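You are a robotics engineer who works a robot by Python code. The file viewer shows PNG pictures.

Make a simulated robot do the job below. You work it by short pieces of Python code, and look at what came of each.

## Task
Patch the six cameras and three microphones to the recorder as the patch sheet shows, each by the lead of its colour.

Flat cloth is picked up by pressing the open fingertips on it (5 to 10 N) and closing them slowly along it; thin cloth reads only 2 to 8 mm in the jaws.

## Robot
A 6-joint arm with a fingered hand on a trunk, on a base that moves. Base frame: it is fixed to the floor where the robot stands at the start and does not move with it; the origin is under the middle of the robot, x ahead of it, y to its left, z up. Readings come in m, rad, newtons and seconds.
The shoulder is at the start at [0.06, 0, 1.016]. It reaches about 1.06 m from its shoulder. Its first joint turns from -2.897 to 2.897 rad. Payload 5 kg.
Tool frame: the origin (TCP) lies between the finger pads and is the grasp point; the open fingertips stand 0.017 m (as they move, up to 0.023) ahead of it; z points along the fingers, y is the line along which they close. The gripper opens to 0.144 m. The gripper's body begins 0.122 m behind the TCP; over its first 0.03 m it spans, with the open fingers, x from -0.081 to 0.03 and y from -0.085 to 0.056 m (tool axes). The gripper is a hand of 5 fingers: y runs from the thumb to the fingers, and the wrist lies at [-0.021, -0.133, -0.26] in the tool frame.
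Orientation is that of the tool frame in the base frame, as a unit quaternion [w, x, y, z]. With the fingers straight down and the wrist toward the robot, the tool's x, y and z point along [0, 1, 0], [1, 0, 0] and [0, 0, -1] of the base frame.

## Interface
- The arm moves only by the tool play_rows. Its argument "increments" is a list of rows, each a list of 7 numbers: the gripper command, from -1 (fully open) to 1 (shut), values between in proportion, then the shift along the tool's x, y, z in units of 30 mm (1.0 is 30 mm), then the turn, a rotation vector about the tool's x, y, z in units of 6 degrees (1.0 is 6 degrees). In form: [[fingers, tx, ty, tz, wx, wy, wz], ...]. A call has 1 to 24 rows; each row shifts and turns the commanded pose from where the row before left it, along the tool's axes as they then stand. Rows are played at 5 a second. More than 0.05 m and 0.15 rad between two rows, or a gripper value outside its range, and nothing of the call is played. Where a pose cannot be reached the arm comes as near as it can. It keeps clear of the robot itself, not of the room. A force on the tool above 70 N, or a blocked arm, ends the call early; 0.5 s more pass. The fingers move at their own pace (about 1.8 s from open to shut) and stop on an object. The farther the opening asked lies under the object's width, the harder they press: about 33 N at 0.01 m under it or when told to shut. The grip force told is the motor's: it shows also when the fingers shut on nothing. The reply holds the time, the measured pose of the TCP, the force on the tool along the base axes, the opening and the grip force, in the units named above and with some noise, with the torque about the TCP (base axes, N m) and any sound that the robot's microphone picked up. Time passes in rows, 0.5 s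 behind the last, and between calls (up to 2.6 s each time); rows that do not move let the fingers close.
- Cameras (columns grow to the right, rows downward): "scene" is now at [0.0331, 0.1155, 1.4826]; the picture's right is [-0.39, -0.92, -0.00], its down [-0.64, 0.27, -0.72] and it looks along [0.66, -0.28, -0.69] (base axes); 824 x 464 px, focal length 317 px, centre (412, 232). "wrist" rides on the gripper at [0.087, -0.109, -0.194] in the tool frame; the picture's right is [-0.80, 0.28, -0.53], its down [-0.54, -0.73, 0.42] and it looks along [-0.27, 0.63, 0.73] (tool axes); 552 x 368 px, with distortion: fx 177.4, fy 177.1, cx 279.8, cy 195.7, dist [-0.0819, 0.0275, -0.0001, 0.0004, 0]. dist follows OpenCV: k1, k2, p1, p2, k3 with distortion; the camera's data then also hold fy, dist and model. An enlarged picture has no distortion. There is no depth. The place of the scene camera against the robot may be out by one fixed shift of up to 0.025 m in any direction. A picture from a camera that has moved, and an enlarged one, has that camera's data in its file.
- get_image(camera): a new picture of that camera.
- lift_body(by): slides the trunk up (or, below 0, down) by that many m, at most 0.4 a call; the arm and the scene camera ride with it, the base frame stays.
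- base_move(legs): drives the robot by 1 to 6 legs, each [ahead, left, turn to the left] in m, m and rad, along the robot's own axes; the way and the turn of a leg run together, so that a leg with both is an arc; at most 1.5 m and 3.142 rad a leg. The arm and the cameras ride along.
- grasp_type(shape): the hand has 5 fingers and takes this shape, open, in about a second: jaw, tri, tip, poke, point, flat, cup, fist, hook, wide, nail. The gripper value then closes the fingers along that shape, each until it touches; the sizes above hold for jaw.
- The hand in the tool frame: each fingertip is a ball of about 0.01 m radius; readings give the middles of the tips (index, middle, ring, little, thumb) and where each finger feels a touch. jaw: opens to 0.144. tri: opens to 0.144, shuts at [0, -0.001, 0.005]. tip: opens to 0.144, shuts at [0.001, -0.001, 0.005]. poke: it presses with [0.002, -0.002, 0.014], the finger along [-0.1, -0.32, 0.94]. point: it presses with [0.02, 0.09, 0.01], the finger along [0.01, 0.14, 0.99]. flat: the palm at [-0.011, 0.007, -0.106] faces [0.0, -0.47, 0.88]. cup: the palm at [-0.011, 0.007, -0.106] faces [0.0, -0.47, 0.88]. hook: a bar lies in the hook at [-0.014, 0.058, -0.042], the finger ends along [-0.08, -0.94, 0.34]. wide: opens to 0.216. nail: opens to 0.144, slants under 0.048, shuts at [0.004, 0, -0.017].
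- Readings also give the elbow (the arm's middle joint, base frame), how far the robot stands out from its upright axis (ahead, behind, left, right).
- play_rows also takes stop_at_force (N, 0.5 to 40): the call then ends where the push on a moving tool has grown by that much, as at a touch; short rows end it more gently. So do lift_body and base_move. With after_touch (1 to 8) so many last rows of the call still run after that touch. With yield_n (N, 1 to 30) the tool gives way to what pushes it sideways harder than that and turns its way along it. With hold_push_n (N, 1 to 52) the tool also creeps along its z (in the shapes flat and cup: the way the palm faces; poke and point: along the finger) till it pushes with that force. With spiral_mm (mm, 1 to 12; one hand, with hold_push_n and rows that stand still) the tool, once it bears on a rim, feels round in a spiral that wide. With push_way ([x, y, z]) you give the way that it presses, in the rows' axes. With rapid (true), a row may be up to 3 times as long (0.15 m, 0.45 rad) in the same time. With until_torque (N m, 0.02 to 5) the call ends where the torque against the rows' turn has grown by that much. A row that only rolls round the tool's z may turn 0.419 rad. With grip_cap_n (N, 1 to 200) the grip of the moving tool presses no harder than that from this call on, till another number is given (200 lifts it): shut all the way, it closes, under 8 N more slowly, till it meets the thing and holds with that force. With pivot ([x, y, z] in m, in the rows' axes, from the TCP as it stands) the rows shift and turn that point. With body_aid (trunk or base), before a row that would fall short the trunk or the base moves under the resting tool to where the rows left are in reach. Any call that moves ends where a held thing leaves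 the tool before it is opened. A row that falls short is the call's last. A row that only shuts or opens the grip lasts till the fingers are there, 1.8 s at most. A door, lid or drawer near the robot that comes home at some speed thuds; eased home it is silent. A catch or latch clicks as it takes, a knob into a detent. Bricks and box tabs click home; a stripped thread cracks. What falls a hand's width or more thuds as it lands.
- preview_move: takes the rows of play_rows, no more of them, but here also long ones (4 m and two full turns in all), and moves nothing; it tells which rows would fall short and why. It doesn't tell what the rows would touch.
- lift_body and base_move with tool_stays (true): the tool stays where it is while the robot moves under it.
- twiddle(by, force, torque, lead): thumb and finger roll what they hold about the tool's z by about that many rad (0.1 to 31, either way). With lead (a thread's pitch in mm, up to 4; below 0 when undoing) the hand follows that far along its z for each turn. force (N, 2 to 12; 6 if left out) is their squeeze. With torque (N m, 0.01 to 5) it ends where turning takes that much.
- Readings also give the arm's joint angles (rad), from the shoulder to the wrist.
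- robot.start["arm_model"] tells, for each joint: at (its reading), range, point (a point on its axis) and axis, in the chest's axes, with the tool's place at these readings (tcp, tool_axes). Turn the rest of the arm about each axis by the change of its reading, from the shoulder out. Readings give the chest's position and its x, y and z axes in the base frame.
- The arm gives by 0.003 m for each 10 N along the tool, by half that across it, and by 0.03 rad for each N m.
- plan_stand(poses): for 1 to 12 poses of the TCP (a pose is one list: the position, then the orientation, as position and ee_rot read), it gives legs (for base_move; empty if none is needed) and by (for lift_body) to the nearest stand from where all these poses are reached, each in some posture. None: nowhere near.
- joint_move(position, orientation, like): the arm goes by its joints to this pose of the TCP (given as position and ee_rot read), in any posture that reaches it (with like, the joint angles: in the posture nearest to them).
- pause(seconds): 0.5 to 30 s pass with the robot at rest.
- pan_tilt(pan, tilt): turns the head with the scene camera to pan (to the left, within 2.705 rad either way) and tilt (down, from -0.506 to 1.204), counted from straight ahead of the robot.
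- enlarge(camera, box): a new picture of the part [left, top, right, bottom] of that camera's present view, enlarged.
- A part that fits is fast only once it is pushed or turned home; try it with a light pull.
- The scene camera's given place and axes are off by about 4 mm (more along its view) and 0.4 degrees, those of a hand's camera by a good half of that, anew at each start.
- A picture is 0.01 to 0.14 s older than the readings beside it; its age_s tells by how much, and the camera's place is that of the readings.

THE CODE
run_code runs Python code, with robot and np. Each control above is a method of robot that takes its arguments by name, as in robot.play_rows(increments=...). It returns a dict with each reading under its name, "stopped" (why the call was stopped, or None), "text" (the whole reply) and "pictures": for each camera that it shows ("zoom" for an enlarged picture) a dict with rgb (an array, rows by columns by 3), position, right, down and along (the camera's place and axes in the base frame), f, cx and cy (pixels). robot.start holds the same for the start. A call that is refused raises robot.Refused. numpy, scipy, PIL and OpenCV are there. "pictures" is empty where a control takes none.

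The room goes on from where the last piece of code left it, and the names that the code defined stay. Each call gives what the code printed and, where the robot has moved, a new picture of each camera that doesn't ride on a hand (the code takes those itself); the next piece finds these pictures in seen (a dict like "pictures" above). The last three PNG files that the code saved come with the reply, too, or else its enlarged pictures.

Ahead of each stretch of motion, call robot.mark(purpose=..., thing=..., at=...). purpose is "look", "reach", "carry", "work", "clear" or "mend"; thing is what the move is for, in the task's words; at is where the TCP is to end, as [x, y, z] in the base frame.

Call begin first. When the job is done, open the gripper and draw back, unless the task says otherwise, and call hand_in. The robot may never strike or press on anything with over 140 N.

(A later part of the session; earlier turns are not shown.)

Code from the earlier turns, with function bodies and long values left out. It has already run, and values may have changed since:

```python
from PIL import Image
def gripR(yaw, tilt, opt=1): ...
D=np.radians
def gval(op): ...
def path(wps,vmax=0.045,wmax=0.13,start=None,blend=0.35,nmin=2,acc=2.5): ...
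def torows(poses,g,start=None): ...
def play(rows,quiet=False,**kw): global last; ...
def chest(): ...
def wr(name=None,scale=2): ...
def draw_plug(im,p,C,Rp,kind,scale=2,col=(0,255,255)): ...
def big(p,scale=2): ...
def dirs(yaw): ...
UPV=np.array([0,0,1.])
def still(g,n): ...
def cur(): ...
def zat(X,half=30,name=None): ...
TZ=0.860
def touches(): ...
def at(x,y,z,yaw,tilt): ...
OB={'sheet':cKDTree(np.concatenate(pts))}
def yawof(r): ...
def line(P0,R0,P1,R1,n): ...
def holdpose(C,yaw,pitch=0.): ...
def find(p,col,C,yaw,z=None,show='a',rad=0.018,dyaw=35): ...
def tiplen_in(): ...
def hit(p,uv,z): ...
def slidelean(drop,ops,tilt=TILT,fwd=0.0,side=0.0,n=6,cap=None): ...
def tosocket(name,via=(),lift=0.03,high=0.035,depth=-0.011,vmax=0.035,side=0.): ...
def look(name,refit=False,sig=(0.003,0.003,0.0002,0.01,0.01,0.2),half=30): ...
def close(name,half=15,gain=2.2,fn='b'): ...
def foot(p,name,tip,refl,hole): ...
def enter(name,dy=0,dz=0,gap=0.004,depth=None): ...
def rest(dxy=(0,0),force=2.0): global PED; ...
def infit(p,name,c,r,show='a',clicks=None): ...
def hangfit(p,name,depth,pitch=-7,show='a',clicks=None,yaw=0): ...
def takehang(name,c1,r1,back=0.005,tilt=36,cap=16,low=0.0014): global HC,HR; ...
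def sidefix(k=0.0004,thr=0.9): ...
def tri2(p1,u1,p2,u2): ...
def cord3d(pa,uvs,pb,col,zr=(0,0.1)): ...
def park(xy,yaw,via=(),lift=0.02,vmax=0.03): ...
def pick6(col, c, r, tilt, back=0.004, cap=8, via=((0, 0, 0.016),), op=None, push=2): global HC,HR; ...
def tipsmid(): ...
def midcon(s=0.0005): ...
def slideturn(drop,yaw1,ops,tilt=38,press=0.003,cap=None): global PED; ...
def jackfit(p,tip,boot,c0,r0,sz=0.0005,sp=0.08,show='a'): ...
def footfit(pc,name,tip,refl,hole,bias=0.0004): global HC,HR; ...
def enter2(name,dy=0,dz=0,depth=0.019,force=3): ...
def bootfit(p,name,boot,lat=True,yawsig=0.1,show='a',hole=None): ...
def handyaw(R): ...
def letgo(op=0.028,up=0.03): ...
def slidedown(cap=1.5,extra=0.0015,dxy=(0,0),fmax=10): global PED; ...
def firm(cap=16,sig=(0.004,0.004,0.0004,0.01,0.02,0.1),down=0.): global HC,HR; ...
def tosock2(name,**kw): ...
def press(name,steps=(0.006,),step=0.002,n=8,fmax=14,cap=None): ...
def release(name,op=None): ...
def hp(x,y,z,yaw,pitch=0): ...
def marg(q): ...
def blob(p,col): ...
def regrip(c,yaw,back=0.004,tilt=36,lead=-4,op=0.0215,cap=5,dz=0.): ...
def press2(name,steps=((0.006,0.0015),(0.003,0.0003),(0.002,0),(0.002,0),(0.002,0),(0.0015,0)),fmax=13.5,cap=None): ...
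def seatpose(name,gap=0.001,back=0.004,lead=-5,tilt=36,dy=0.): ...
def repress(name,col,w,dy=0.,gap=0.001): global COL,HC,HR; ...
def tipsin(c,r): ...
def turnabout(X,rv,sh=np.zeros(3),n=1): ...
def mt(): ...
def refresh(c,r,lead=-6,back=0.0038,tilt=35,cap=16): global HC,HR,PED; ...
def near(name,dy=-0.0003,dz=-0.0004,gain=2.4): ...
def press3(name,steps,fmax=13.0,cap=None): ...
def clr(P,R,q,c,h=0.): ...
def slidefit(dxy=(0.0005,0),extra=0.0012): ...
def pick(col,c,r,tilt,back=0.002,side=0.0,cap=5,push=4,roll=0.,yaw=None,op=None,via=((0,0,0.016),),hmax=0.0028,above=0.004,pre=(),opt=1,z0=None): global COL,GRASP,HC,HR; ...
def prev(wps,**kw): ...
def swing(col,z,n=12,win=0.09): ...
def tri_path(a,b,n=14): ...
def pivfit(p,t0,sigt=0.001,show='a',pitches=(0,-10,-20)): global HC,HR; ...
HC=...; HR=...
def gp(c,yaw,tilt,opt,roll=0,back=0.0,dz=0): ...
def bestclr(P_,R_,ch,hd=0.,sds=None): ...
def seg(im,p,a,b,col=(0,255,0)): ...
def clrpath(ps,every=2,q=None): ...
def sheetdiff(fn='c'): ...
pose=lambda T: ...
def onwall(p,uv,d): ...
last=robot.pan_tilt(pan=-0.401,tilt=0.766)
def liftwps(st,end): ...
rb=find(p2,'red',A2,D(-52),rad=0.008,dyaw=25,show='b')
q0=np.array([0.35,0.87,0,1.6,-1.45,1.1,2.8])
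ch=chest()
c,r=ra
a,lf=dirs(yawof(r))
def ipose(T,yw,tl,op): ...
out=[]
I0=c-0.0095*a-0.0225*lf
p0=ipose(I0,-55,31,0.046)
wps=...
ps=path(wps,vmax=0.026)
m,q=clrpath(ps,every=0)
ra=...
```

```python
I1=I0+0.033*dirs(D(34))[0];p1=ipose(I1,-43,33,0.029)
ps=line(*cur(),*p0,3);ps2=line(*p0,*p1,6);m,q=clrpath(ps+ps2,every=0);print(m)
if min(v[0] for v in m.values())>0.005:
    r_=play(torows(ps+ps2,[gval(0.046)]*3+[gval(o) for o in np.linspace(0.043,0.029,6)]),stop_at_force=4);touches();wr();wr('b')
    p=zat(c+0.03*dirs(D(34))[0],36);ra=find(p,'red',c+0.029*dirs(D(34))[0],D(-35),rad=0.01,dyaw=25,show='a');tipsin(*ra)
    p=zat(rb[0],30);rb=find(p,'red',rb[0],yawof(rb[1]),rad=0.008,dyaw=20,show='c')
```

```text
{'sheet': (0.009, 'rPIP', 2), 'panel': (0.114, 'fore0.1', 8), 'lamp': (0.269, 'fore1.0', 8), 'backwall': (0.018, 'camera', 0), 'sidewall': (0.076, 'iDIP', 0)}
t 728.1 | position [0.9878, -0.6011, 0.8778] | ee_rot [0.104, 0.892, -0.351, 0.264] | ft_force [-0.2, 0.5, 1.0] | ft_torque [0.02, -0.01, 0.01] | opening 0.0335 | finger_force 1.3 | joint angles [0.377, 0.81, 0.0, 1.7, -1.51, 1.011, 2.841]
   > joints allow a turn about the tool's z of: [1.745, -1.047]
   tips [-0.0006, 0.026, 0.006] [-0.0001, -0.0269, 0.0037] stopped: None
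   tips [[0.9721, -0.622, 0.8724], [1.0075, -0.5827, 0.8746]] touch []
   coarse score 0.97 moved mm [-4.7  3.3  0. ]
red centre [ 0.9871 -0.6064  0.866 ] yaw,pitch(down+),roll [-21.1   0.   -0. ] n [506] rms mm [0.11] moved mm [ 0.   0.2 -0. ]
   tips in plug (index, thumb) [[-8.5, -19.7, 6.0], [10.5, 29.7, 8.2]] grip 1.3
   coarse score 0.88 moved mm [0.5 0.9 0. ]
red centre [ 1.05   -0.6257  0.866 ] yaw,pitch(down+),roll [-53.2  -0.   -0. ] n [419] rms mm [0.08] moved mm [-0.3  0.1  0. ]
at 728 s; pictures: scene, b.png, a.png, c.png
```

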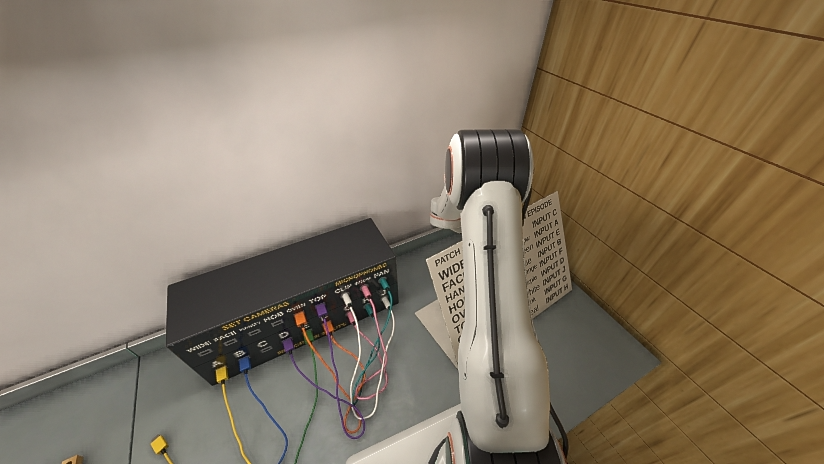

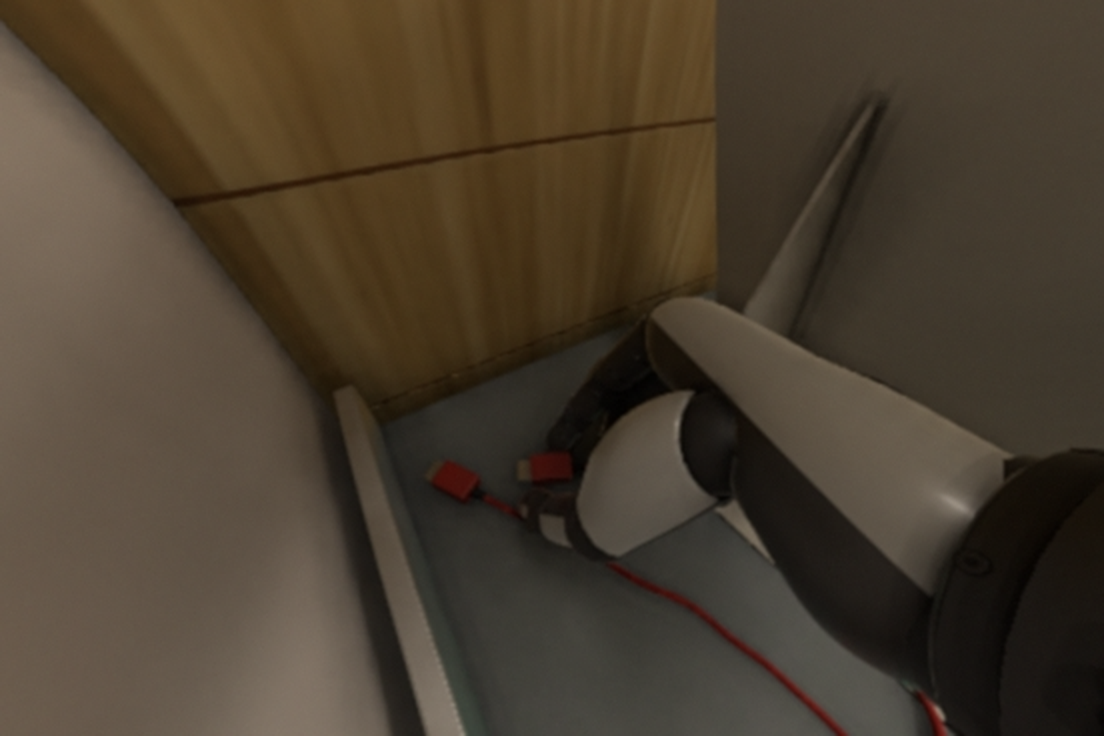

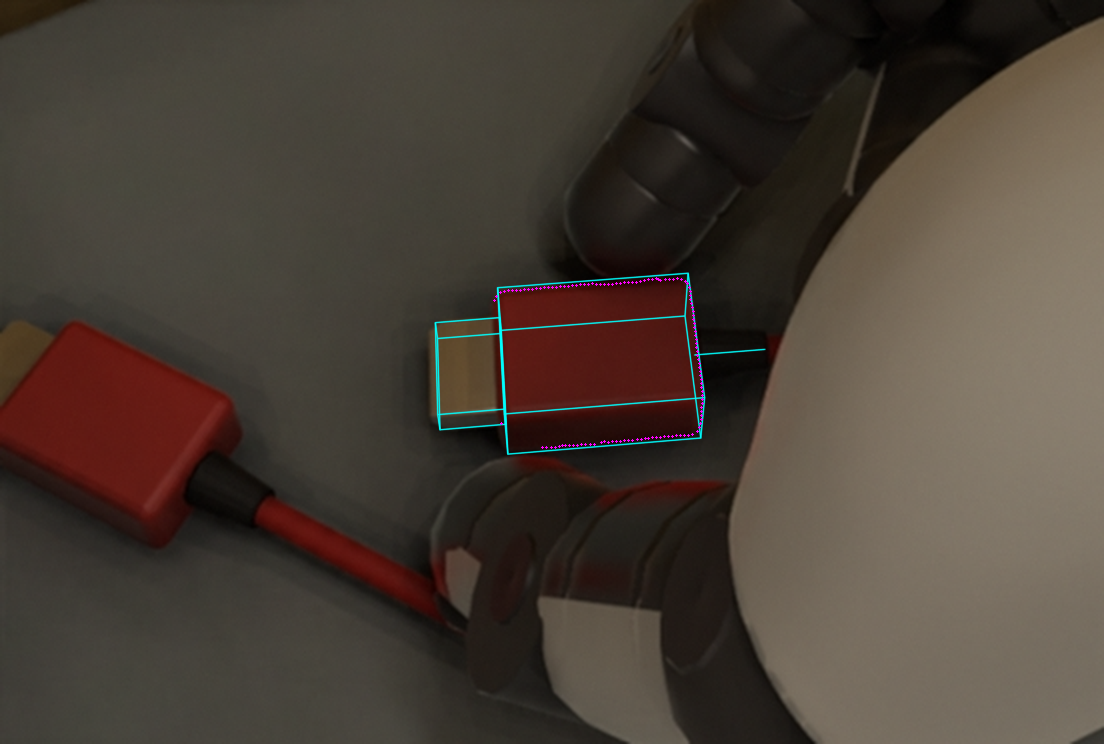

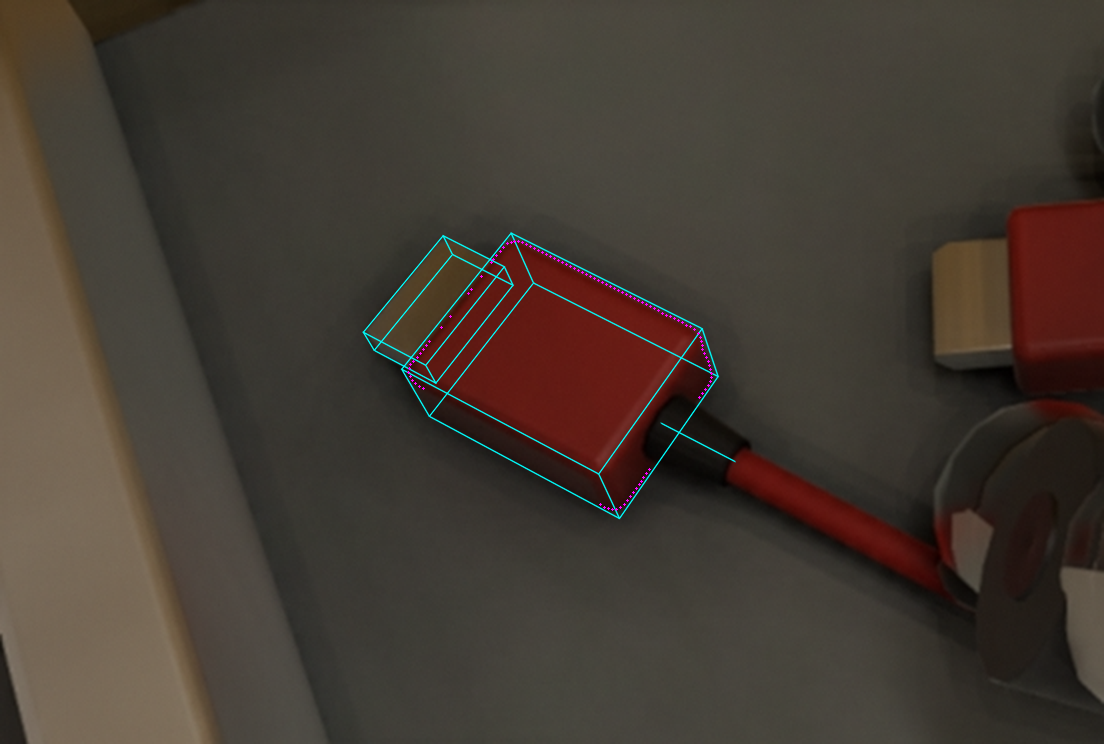

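```python
P,R=cur();tgb=gp(rb[0],D(-32),D(37),1)
pre=[(P+0.017*UPV,R),(np.array([1.022,-0.613,0.897]),gripR(D(-37),D(35)))]
ps=path(pre+[(tgb[0]+0.014*UPV,tgb[1]),tgb],vmax=0.014);m,q=clrpath(ps,every=0);print(m,q)
if min(v[0] for v in m.values())>0.002:
    pick('red',*rb,D(37),back=0.0,cap=4,op=0.029,yaw=D(-32),pre=pre,via=((0,0,0.015),),above=0.003,hmax=0.0035)
    P,R=cur();tipsin(P+R@HC,R@HR)
```

```text
{'sheet': (0.016, 'fore0.3', 8), 'panel': (0.116, 'fore0.1', 0), 'lamp': (0.265, 'fore1.0', 1), 'backwall': (0.001, 'camera', 7), 'sidewall': (0.05, 'iPIP', 7)} [ 0.4119  0.8693  0.      1.6277 -1.6831  0.855   2.9268]
at 728 s; pictures: none, as the robot has not moved
```

```python
tgb=gp(rb[0],D(-30.5),D(37),1)
ps=path(pre+[(tgb[0]+0.014*UPV,tgb[1]),tgb],vmax=0.014);m,q=clrpath(ps,every=0);print(m,q)
if min(v[0] for v in m.values())>0.002:
    pick('red',*rb,D(37),back=0.0,cap=4,op=0.029,yaw=D(-30.5),pre=pre,via=((0,0,0.015),),above=0.003,hmax=0.0035)
    P,R=cur();tipsin(P+R@HC,R@HR)
```

```text
{'sheet': (0.013, 'fore0.3', 8), 'panel': (0.116, 'fore0.1', 0), 'lamp': (0.265, 'fore1.0', 1), 'backwall': (0.004, 'camera', 7), 'sidewall': (0.049, 'iPIP', 7)} [ 0.4191  0.8616  0.      1.6436 -1.71    0.8306  2.9433]
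ikerr 0.0000 maxdj 0.05 q [ 0.42  0.85  0.    1.65 -1.7   0.83  2.94] j2min 0.78 {'sheet': (0.021, 'rPIP', 0), 'backwall': (-0.001, 'camera', 6), 'sidewall': (0.049, 'iPIP', 6), 'table': (0.022, 'iDIP', 7)}
   tips [[1.0375, -0.6476, 0.8721], [1.0634, -0.6038, 0.8751]] touch [(4, [1.0635, -0.6012, 0.8598])]
   pinch height 0.0138 xy error [0.3 0.9]
   tips [[1.0413, -0.6397, 0.8735], [1.0596, -0.6058, 0.8748]] touch [(0, [1.0464, -0.6341, 0.8723]), (4, [1.0569, -0.6078, 0.866])]
   grip 3.7 [0.0014, 0.0172, 0.0057] [0.0011, -0.0213, 0.0038]
red centre [ 1.0508 -0.623   0.8663] yaw,pitch(down+),roll [-44.4   0.6  -0.9] n [270] rms mm [0.27] moved mm [-1.7  2.3  0.3]
   tips mid in plug [-0.5  0.2  7.9]
   tips in plug (index, thumb) [[4.8, -18.3, 7.0], [-5.8, 18.7, 8.7]] grip 3.7
at 734 s; pictures: scene, a.png
```

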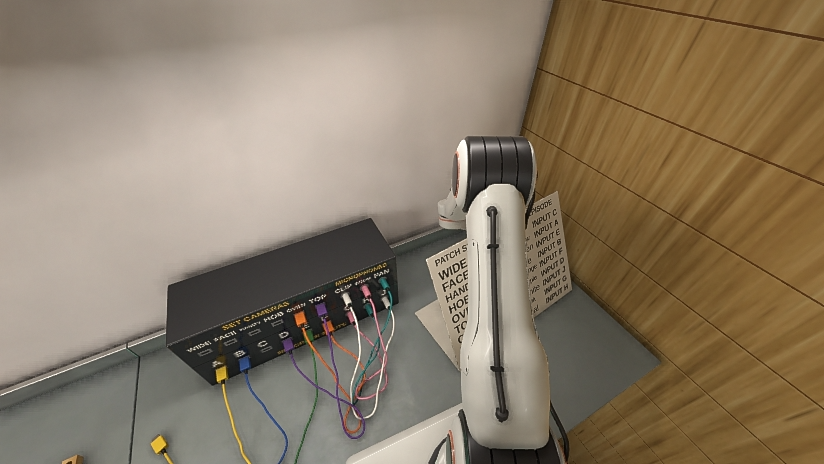

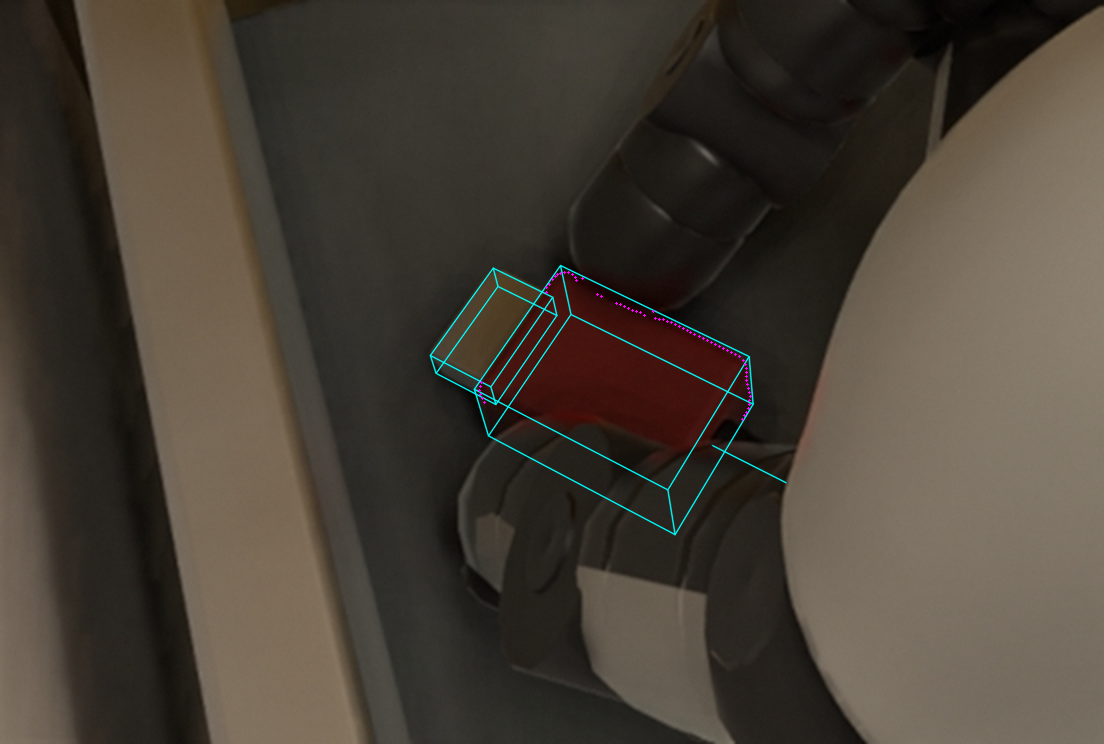

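```python
P,R=cur();z=P[2]+0.0018
def lvl(x,y,yw,tl): P_,R_=gp(np.array([x,y]),D(yw),D(tl),1,dz=0.0021);return P_,R_
ps=path([(P+0.0018*UPV,R),lvl(1.036,-0.588,-33,36),lvl(0.995,-0.553,-40,35)],vmax=0.014,acc=1.5);m,q=clrpath(ps,every=0);print(m,q)
if min(v[0] for v in m.values())>0.002:
    robot.mark(purpose='mend',thing='red plug, slid to where the hand can grip it squarely',at=list(map(float,ps[-1][0])))
    r_=play(torows(ps,1));touches();wr();wr('b')
    P,R=cur();p=zat(P+R@HC,32);rb=find(p,'red',P+R@HC,yawof(R@HR),rad=0.008,dyaw=20,show='a');tipsin(*rb)
```

```text
{'sheet': (0.015, 'fore0.3', 0), 'panel': (0.063, 'wrist', 7), 'lamp': (0.259, 'fore1.0', 7), 'backwall': (0.005, 'camera', 0), 'sidewall': (0.058, 'iPIP', 0)} [ 0.2927  0.7694  0.      1.8039 -1.5756  1.0088  2.9754]
t 735.6 | position [0.9915, -0.5538, 0.8801] | ee_rot [0.106, 0.895, -0.328, 0.281] | ft_force [1.3, -0.3, 2.3] | ft_torque [0.0, -0.01, -0.03] | opening 0.0183 | finger_force 4.2 | joint angles [0.291, 0.773, 0.0, 1.794, -1.574, 1.018, 2.969]
   > touch: [[-0.0002, 0.0087, 0.0093], -, -, -, [-0.0023, -0.0125, 0.0067]]
   > joints allow a turn about the tool's z of: [1.571, -1.047]
   tips [0.0012, 0.0173, 0.0055] [0.0025, -0.02, 0.0036] stopped: None
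   tips [[0.9834, -0.5697, 0.8764], [1.0076, -0.5412, 0.8785]] touch [(0, [0.9898, -0.5638, 0.8724]), (4, [1.0011, -0.5456, 0.8732])]
   coarse score 0.63 moved mm [ 0.1 -1.5  0. ]
red centre [ 0.996  -0.5561  0.866 ] yaw,pitch(down+),roll [-48.8   0.   -0. ] n [329] rms mm [0.23] moved mm [-0.   0.7  0. ]
   tips in plug (index, thumb) [[1.7, -18.0, 9.7], [-3.8, 18.9, 11.8]] grip 4.2
at 736 s; pictures: scene, b.png, a.png
```

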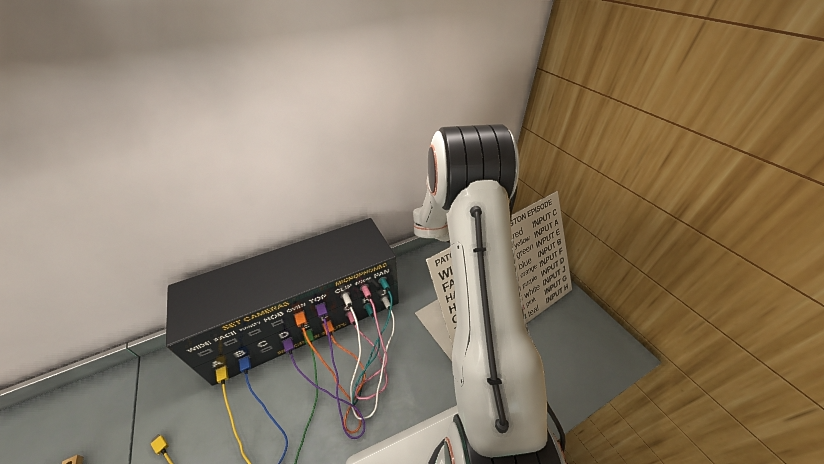

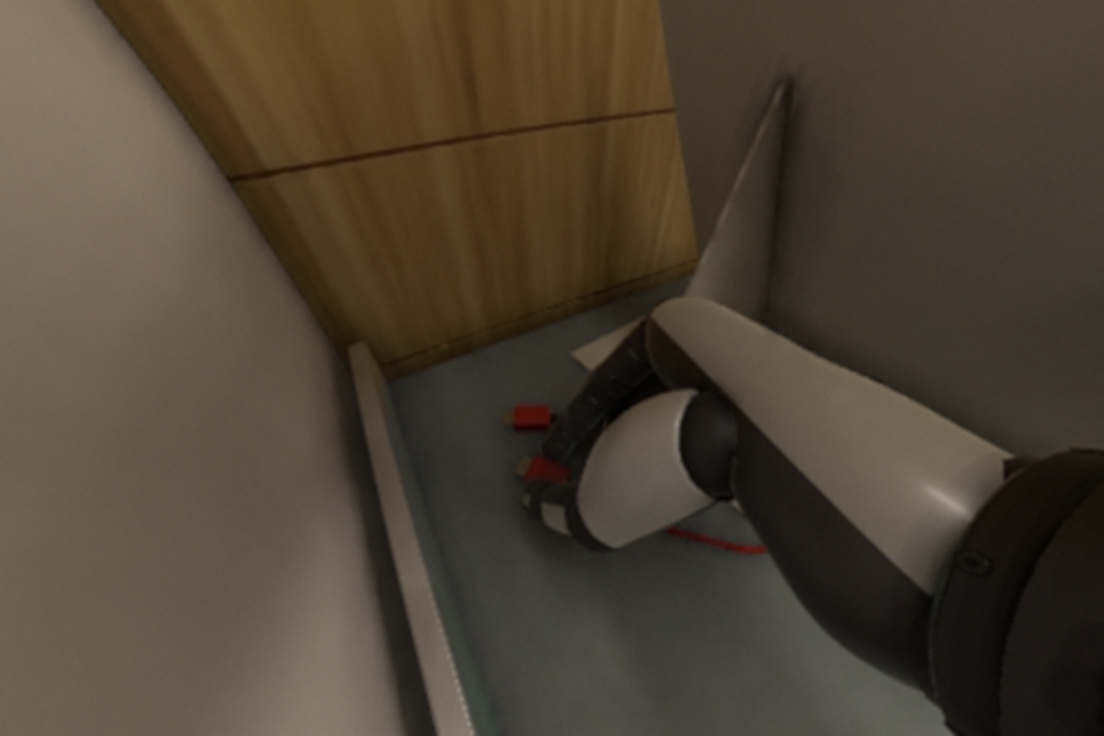

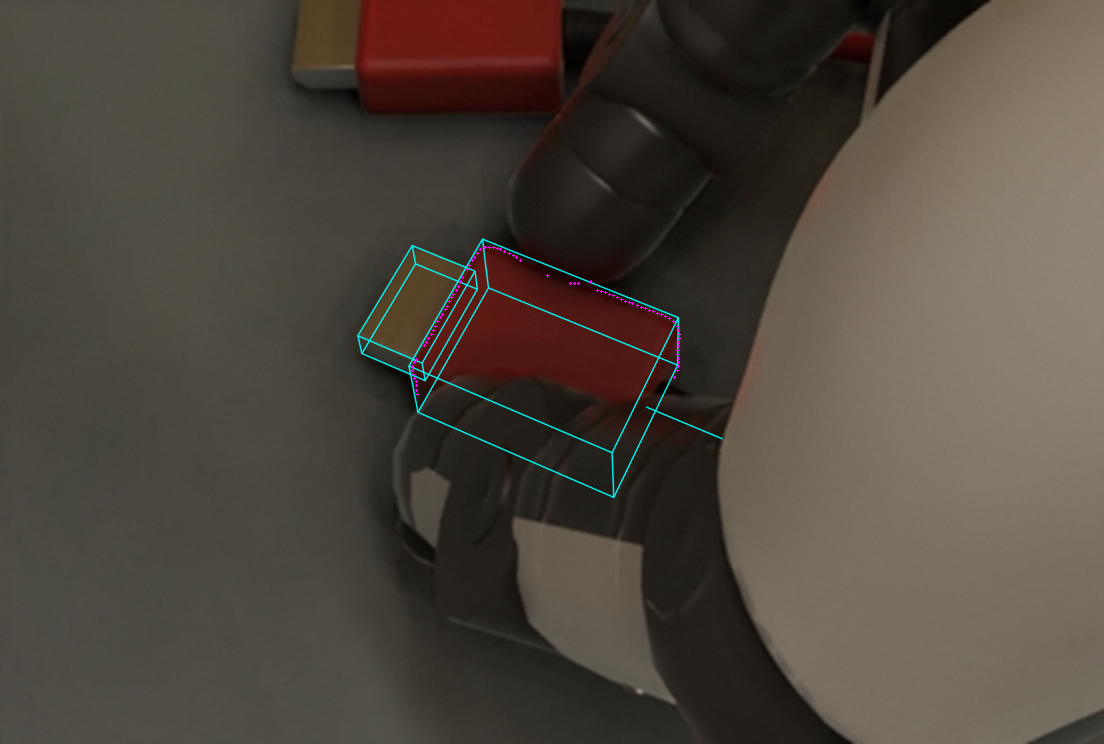

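```python
tg=gp(rb[0],D(-48),D(33),1,back=0.002,dz=0.004)
ps=line(*cur(),*tg,2);m,q=clrpath(ps,every=0);print(m,q)
play(still(gval(0.027),1)+torows(ps,gval(0.027)),quiet=True);touches();wr();wr()
p=zat(rb[0],30);rb=find(p,'red',rb[0],yawof(rb[1]),rad=0.006,dyaw=15,show='a')
p=zat(ra[0],30);ra=find(p,'red',ra[0],yawof(ra[1]),rad=0.006,dyaw=15,show='b')
q0=np.array(last['joint angles'])
for tl in(30,33):
  for yw in(-32,-35,-38,-41):
    q,e,o,pts=clr(*gp(ra[0],D(yw),D(tl),1,back=0.002,dz=0.004),q0,*chest());print(tl,yw,o['sheet'],o['backwall'],q[6].round(2))
```

```text
{'sheet': (0.033, 'fore0.3', 0), 'panel': (0.066, 'wrist', 0), 'lamp': (0.262, 'fore1.0', 0), 'backwall': (0.007, 'camera', 1), 'sidewall': (0.134, 'iDIP', 0)} [ 0.2799  0.8138  0.      1.6838 -1.4242  1.1369  2.8427]
   tips [[0.9776, -0.5682, 0.8765], [1.0126, -0.5355, 0.8782]] touch []
   coarse score 0.89 moved mm [0.5 0.6 0. ]
red centre [ 0.9968 -0.5553  0.866 ] yaw,pitch(down+),roll [-48.9  -0.   -0. ] n [509] rms mm [0.17] moved mm [-0.   0.3 -0. ]
   coarse score 0.99 moved mm [ 0.9 -0.2  0. ]
red centre [ 0.9876 -0.6066  0.866 ] yaw,pitch(down+),roll [-23.7  -0.    0. ] n [644] rms mm [0.24] moved mm [-0.5 -0.1 -0. ]
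30 -32 (0.002, 'fore0.2') (0.042, 'camera') 2.81
30 -35 (0.006, 'rMCP') (0.036, 'camera') 2.79
30 -38 (0.01, 'rMCP') (0.03, 'camera') 2.77
30 -41 (0.014, 'rMCP') (0.025, 'camera') 2.75
33 -32 (-0.007, 'fore0.2') (0.051, 'camera') 2.94
33 -35 (0.001, 'fore0.2') (0.045, 'camera') 2.91
33 -38 (0.008, 'rMCP') (0.039, 'camera') 2.89
33 -41 (0.013, 'rPIP') (0.033, 'camera') 2.86
at 737 s; pictures: scene, a.png, b.png
```

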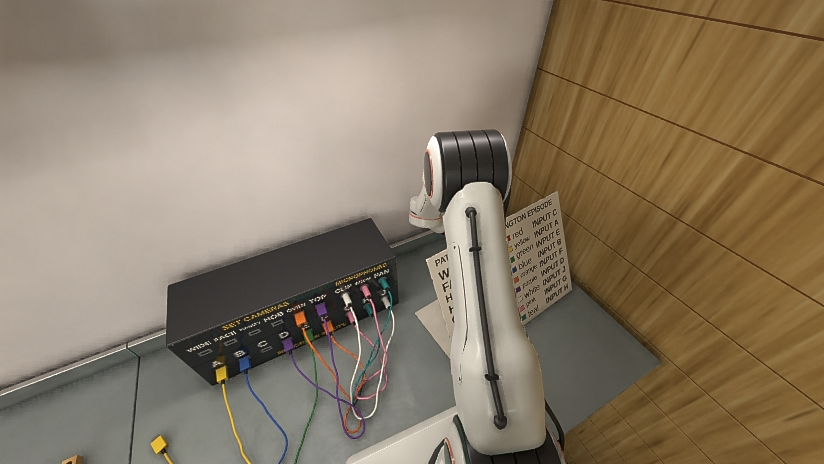

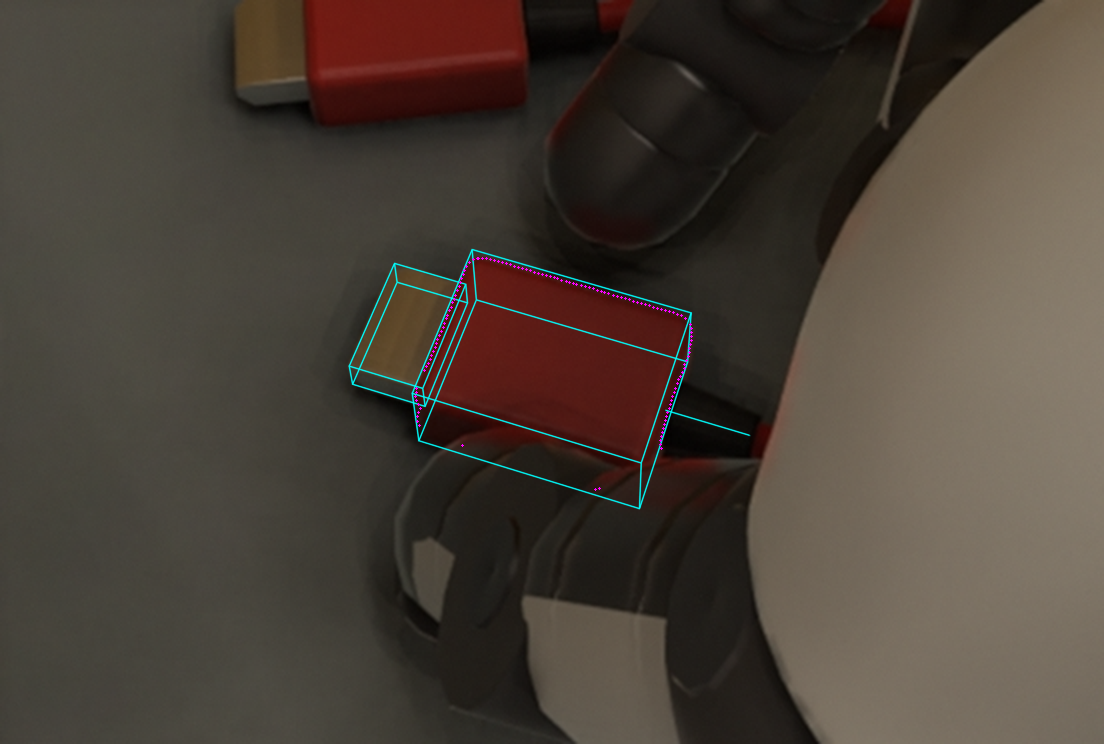

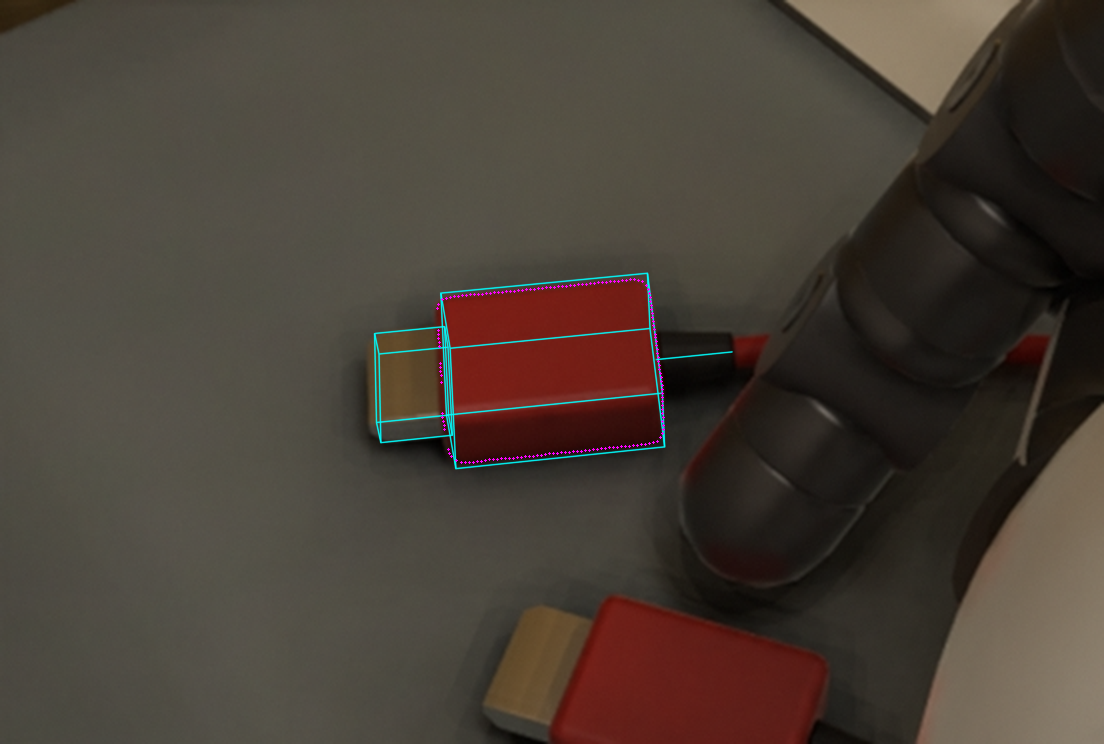

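```python
pick('red',*rb,D(32.5),back=0.003,cap=6,op=0.026,yaw=D(-49),via=(),above=0.002,hmax=0.003,push=5)
P,R=cur();tipsin(P+R@HC,R@HR)
py=D(-37.5);Cp=np.r_[ra[0][:2],TZ+0.018]+0.001*dirs(py)[0];PED=(Cp,py)
ps=path([(P+0.022*UPV,R),holdpose(Cp+0.014*UPV+np.array([0.002,0.006,0]),py-D(2)),holdpose(Cp+0.004*UPV,py)],vmax=0.016);m,q=clrpath(ps,every=0);print(m,len(ps))
if min(v[0] for v in m.values())>0.002:
    robot.mark(purpose='carry',thing='red plug, rested on its twin for a deeper grip',at=list(map(float,ps[-1][0])))
    r_=play(torows(ps,1));touches()
    wr();p=zat(Cp+0.006*dirs(py)[0],26);P,R=cur();im=np.clip(big(p)*1.6,0,255).astype(np.uint8);draw_plug(im,p,P+R@HC,R@HR,'h');draw_plug(im,p,*ra,'h',col=(255,255,0));Image.fromarray(im).save('b.png');print('over ped',((P+R@HC-Cp)*1000).round(1))
```

```text
ikerr 0.0000 maxdj 0.01 q [ 0.28  0.82  0.    1.67 -1.4   1.16  2.82] j2min 0.82 {'sheet': (0.04, 'lPIP', 0), 'backwall': (-0.001, 'camera', 1), 'table': (0.022, 'iDIP', 0)}
   tips [[0.9765, -0.5684, 0.8733], [1.0126, -0.5379, 0.8739]] touch [(4, [1.013, -0.5359, 0.8589])]
   pinch height 0.0137 xy error [-0.2  0.4]
   tips [[0.981, -0.5654, 0.8739], [1.0076, -0.5416, 0.8737]] touch [(0, [0.9867, -0.561, 0.871]), (4, [1.0057, -0.5443, 0.8661])]
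   grip 6.1 [0.0013, 0.018, 0.0043] [0.0005, -0.0177, 0.0042]
red centre [ 0.9957 -0.5551  0.8662] yaw,pitch(down+),roll [-49.4  -0.3  -0.8] n [385] rms mm [0.23] moved mm [-0.9 -0.6  0.2]
   tips mid in plug [-2.7  0.2  8. ]
   tips in plug (index, thumb) [[-2.2, -17.6, 7.8], [-3.1, 18.1, 8.1]] grip 6.1
{'sheet': (0.011, 'rMCP', 6), 'panel': (0.07, 'wrist', 0), 'lamp': (0.258, 'fore1.0', 3), 'backwall': (0.004, 'camera', 0), 'sidewall': (0.078, 'iPIP', 6)} 7
t 743.2 | position [0.9837, -0.605, 0.8906] | ee_rot [0.081, 0.911, -0.307, 0.263] | ft_force [0.4, 0.6, -0.2] | ft_torque [-0.01, -0.03, -0.01] | opening 0.0157 | finger_force 2.9 | joint angles [0.414, 0.74, 0.0, 1.775, -1.546, 0.901, 2.827]
   > touch: [[0.0002, 0.0105, 0.0076], -, -, -, [-0.0011, -0.0085, 0.0069]]
   > joints allow a turn about the tool's z of: [2.269, -1.047]
   tips [0.0015, 0.0187, 0.0057] [0.0009, -0.0183, 0.0058] stopped: None
   tips [[0.9759, -0.6225, 0.8863], [0.9978, -0.5926, 0.8864]] touch [(0, [0.9808, -0.6158, 0.8841]), (4, [0.991, -0.5998, 0.8843])]
over ped [-0.2 -1.   1.3]
at 743 s; pictures: scene, a.png, b.png
```

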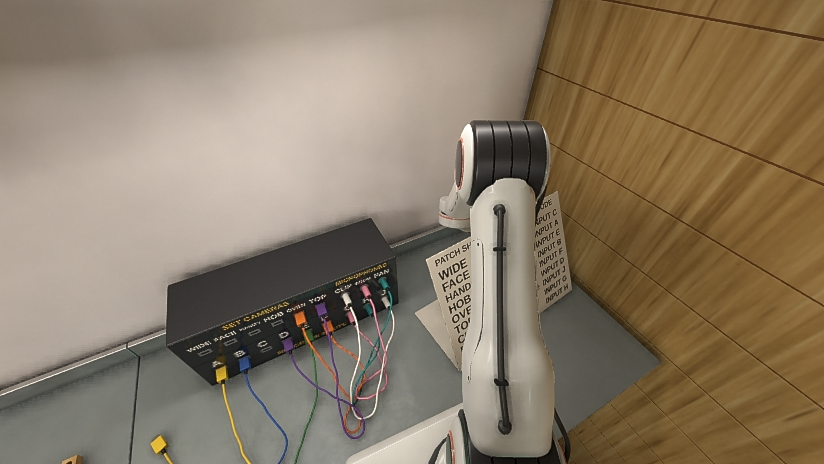

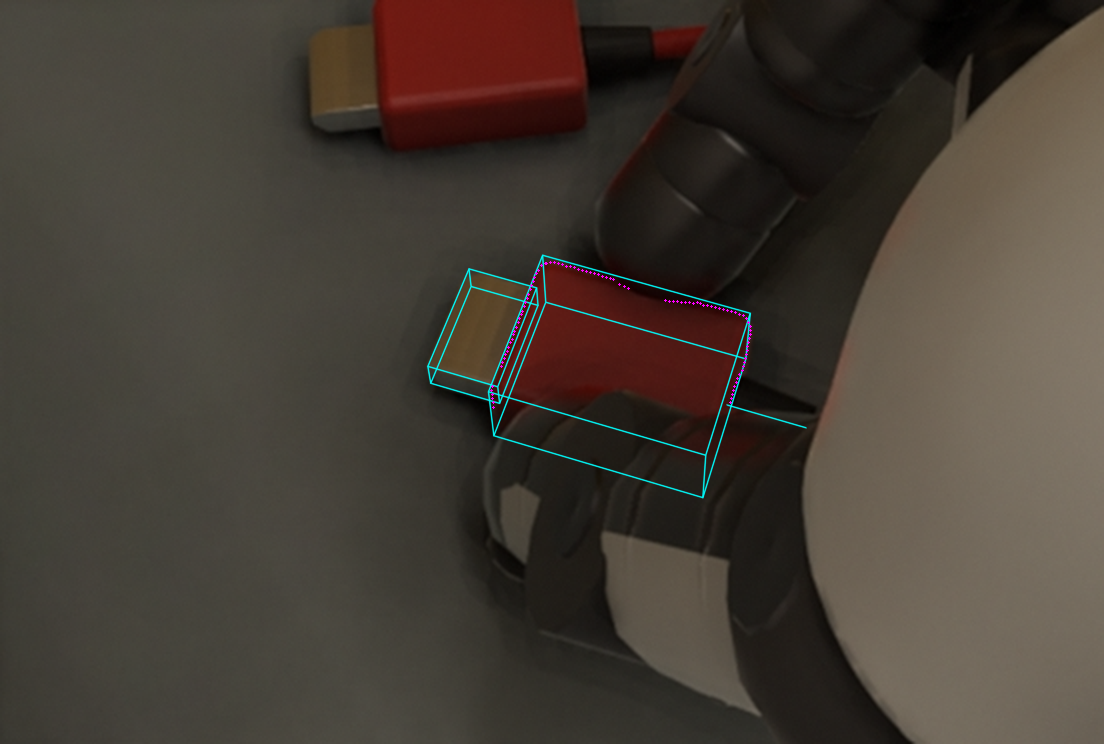

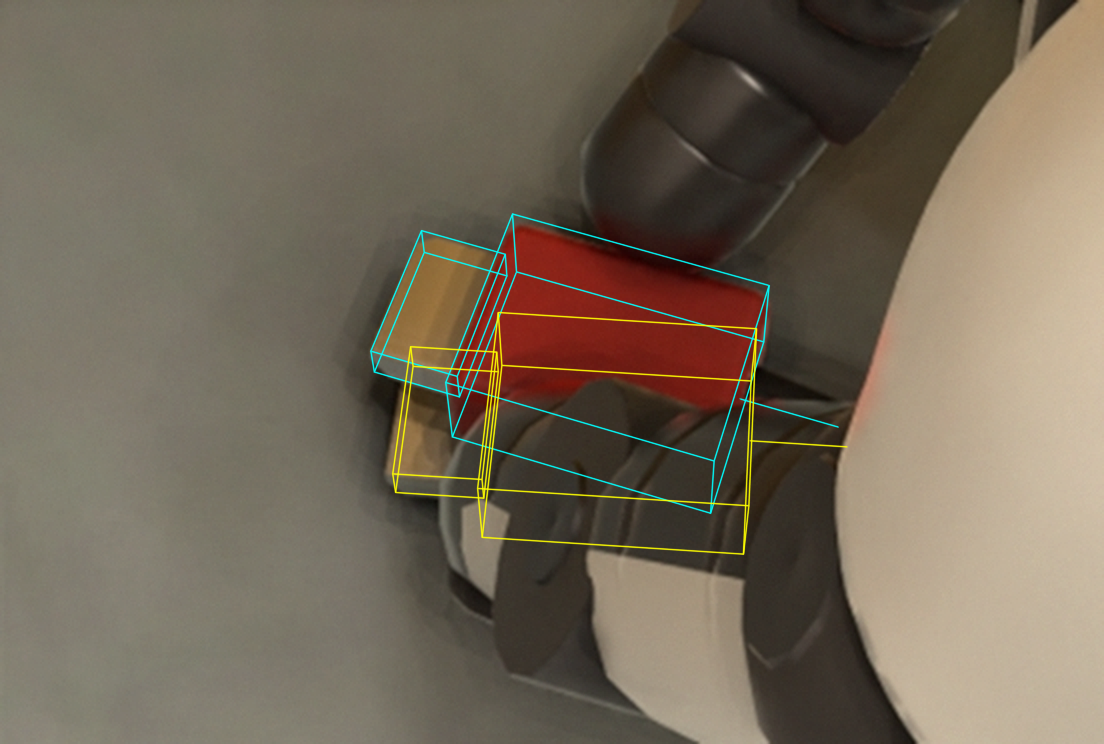

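```python
c,r=slidefit(dxy=(0.0,0.0008),extra=0.0005)
print(last['opening'],last['finger_force'])
```

```text
tips [[0.977, -0.6197, 0.8784], [0.998, -0.5889, 0.8806]] touch [(0, [0.9811, -0.6134, 0.8778]), (4, [0.9935, -0.5973, 0.8794])]
   stopped False F [1.1, -0.1, 2.0] grip 1.4 tips above axis mm 1.5
[0.0015, 0.0187, 0.0057] [0.0009, -0.0185, 0.0033] 0.016
red centre [ 0.9891 -0.6067  0.8784] yaw,pitch(down+),roll [-36.8  -0.   -0.4] n [605] rms mm [0.18] moved mm [-0.9 -1.   0.4]
   tips in plug (index, thumb) [[-2.3, -17.6, 0.4], [-3.9, 19.6, 2.8]] grip 1.4
0.016 1.4
at 745 s; pictures: scene, a.png
```

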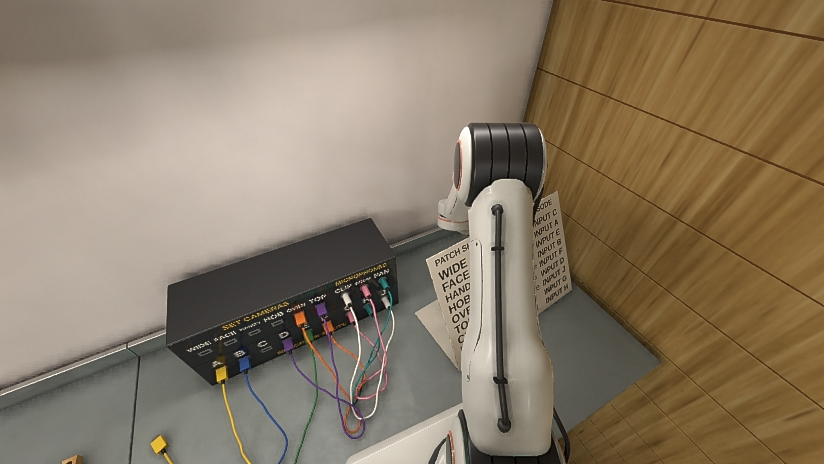

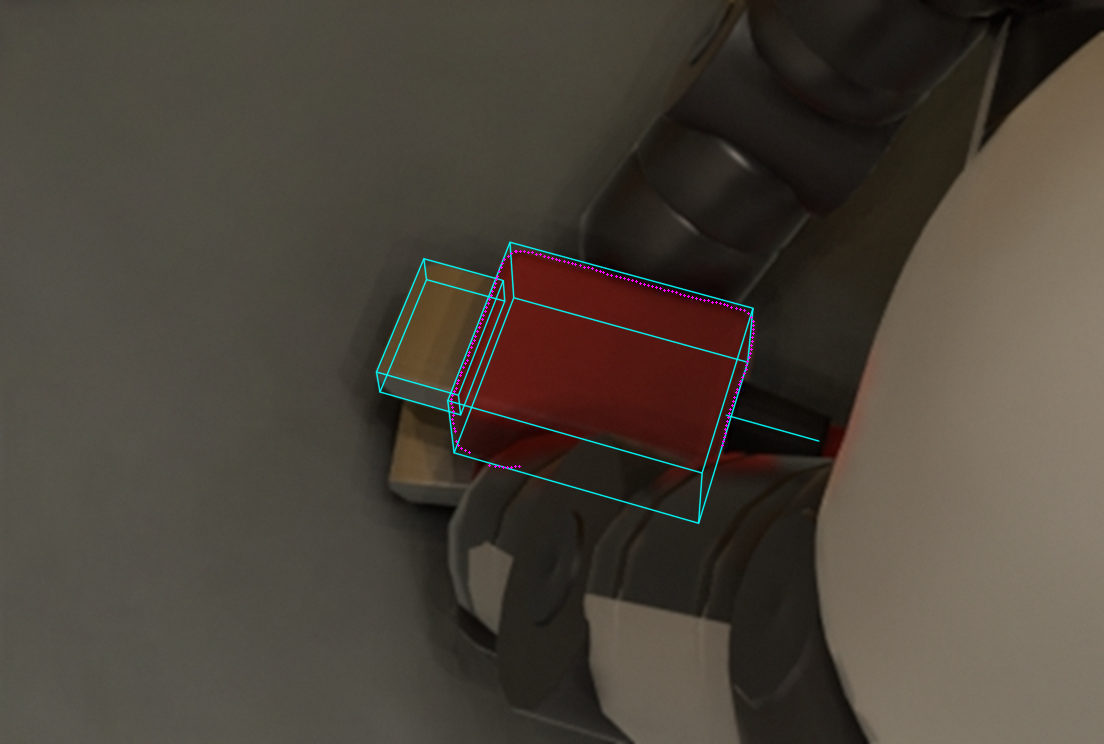

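```python
PED=(np.r_[c[:2],TZ+0.018],yawof(r));HC,HR=cur()[1].T@(c-cur()[0]),cur()[1].T@r
p,c,r=firm(cap=14,down=0.0017);T0red=tipsin(c,r);touches();print(T0red,last['finger_force'],last['ft_force'])
```

```text
grip 10.7 F [-0.7, 0.4, 2.6]
red centre [ 0.9897 -0.606   0.8784] yaw,pitch(down+),roll [-36.3  -0.2  -0.1] n [644] rms mm [0.14] moved mm [ 0.1 -0.1  0.4]
   tips mid in plug [-3.5  0.9 -0.6] in-hand tilt 31.8
   tips in plug (index, thumb) [[-3.6, -16.8, -1.5], [-3.4, 18.6, 0.2]] grip 10.7
   tips [[0.9769, -0.6174, 0.8769], [0.998, -0.589, 0.8785]] touch [(0, [0.9809, -0.6128, 0.8772]), (4, [0.993, -0.5964, 0.878])]
None 10.7 [-0.7, 0.4, 2.6]
at 746 s; pictures: scene, b.png
```

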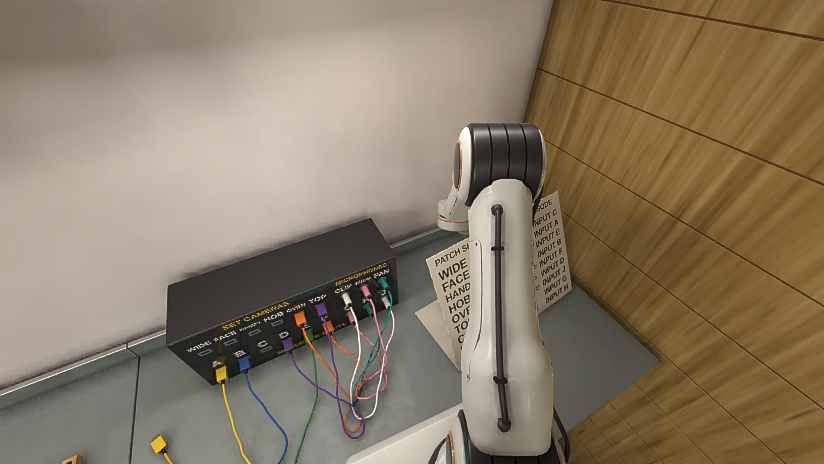

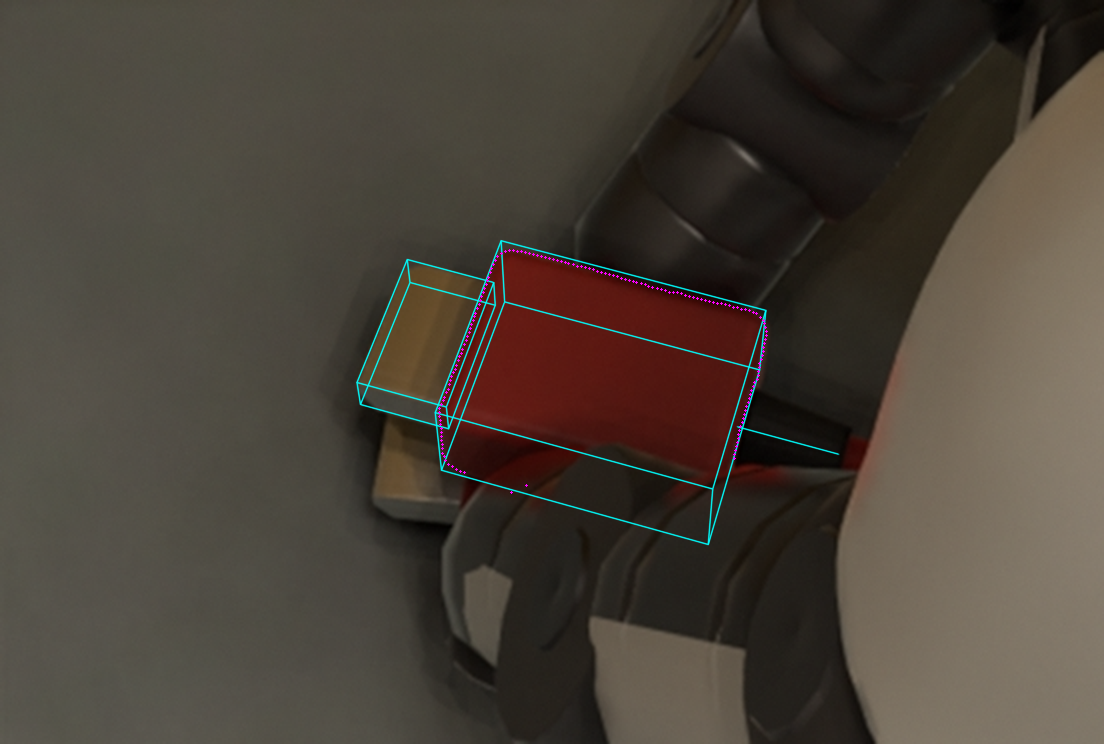

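```python
T0red=[[-3.6,-16.8,-1.5],[-3.4,18.6,0.2]];HCred,HRred=HC.copy(),HR.copy()
P,R=cur()
wps=[(P+np.array([0.004,0.003,0.045]),R),(np.array([0.995,-0.59,1.07]),gripR(D(-43),D(33))),(np.array([0.975,-0.56,1.24]),gripR(D(-38),D(42))),at(0.958,-0.50,1.42,-22,68),at(0.935,-0.40,1.58,-8,80),at(0.93,-0.33,1.632,-5,82)]
ps=path(wps,vmax=0.026,wmax=0.1);m,q=clrpath(ps,every=0);print(m,len(ps),q)
rr=robot.preview_move(increments=torows(ps[1::2],1));print(rr['text'][:200])
if min(v[0] for v in m.values())>0.008 and 'every row' in rr['text']:
    robot.mark(purpose='carry',thing='red lead, lifted out from behind the patch sheet',at=[0.93,-0.33,1.632])
    r_=play(torows(ps,1));wr();wr('a')
```

```text
{'sheet': (0.014, 'rMCP', 0), 'panel': (0.126, 'wrist', 0), 'lamp': (0.042, 'thenar', 33), 'backwall': (0.02, 'camera', 6), 'sidewall': (0.08, 'iPIP', 0)} 34 [-0.0652 -0.5361  0.      1.8424 -1.4648  1.0305  2.3336]
every row is in reach
fingertips at the last pose, as now bent (base frame): [[0.932, -0.348, 1.631], [0.85, -0.318, 1.629], [0.835, -0.313, 1.608], [0.826, -0.312, 1.592], [0.934, -0.312, 1.631]]
t 755.2 | position [0.9284, -0.3311, 1.6287] | ee_rot [0.031, 0.753, -0.032, 0.656] | ft_force [1.1, -0.8, -1.1] | ft_torque [-0.01, -0.02, 0.0] | opening 0.0158 | finger_force 6.3 | joint angles [-0.063, -0.539, 0.0, 1.854, -1.473, 1.025, 2.344]
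   > touch: [[0.0014, 0.0104, 0.0052], -, -, -, [0.0006, -0.0102, 0.0039]]
   > joints allow a turn about the tool's z of: [3.142, -0.873]
   tips [0.001, 0.0173, 0.0054] [0.0009, -0.018, 0.004] stopped: None
at 757 s; pictures: scene, a.png
```

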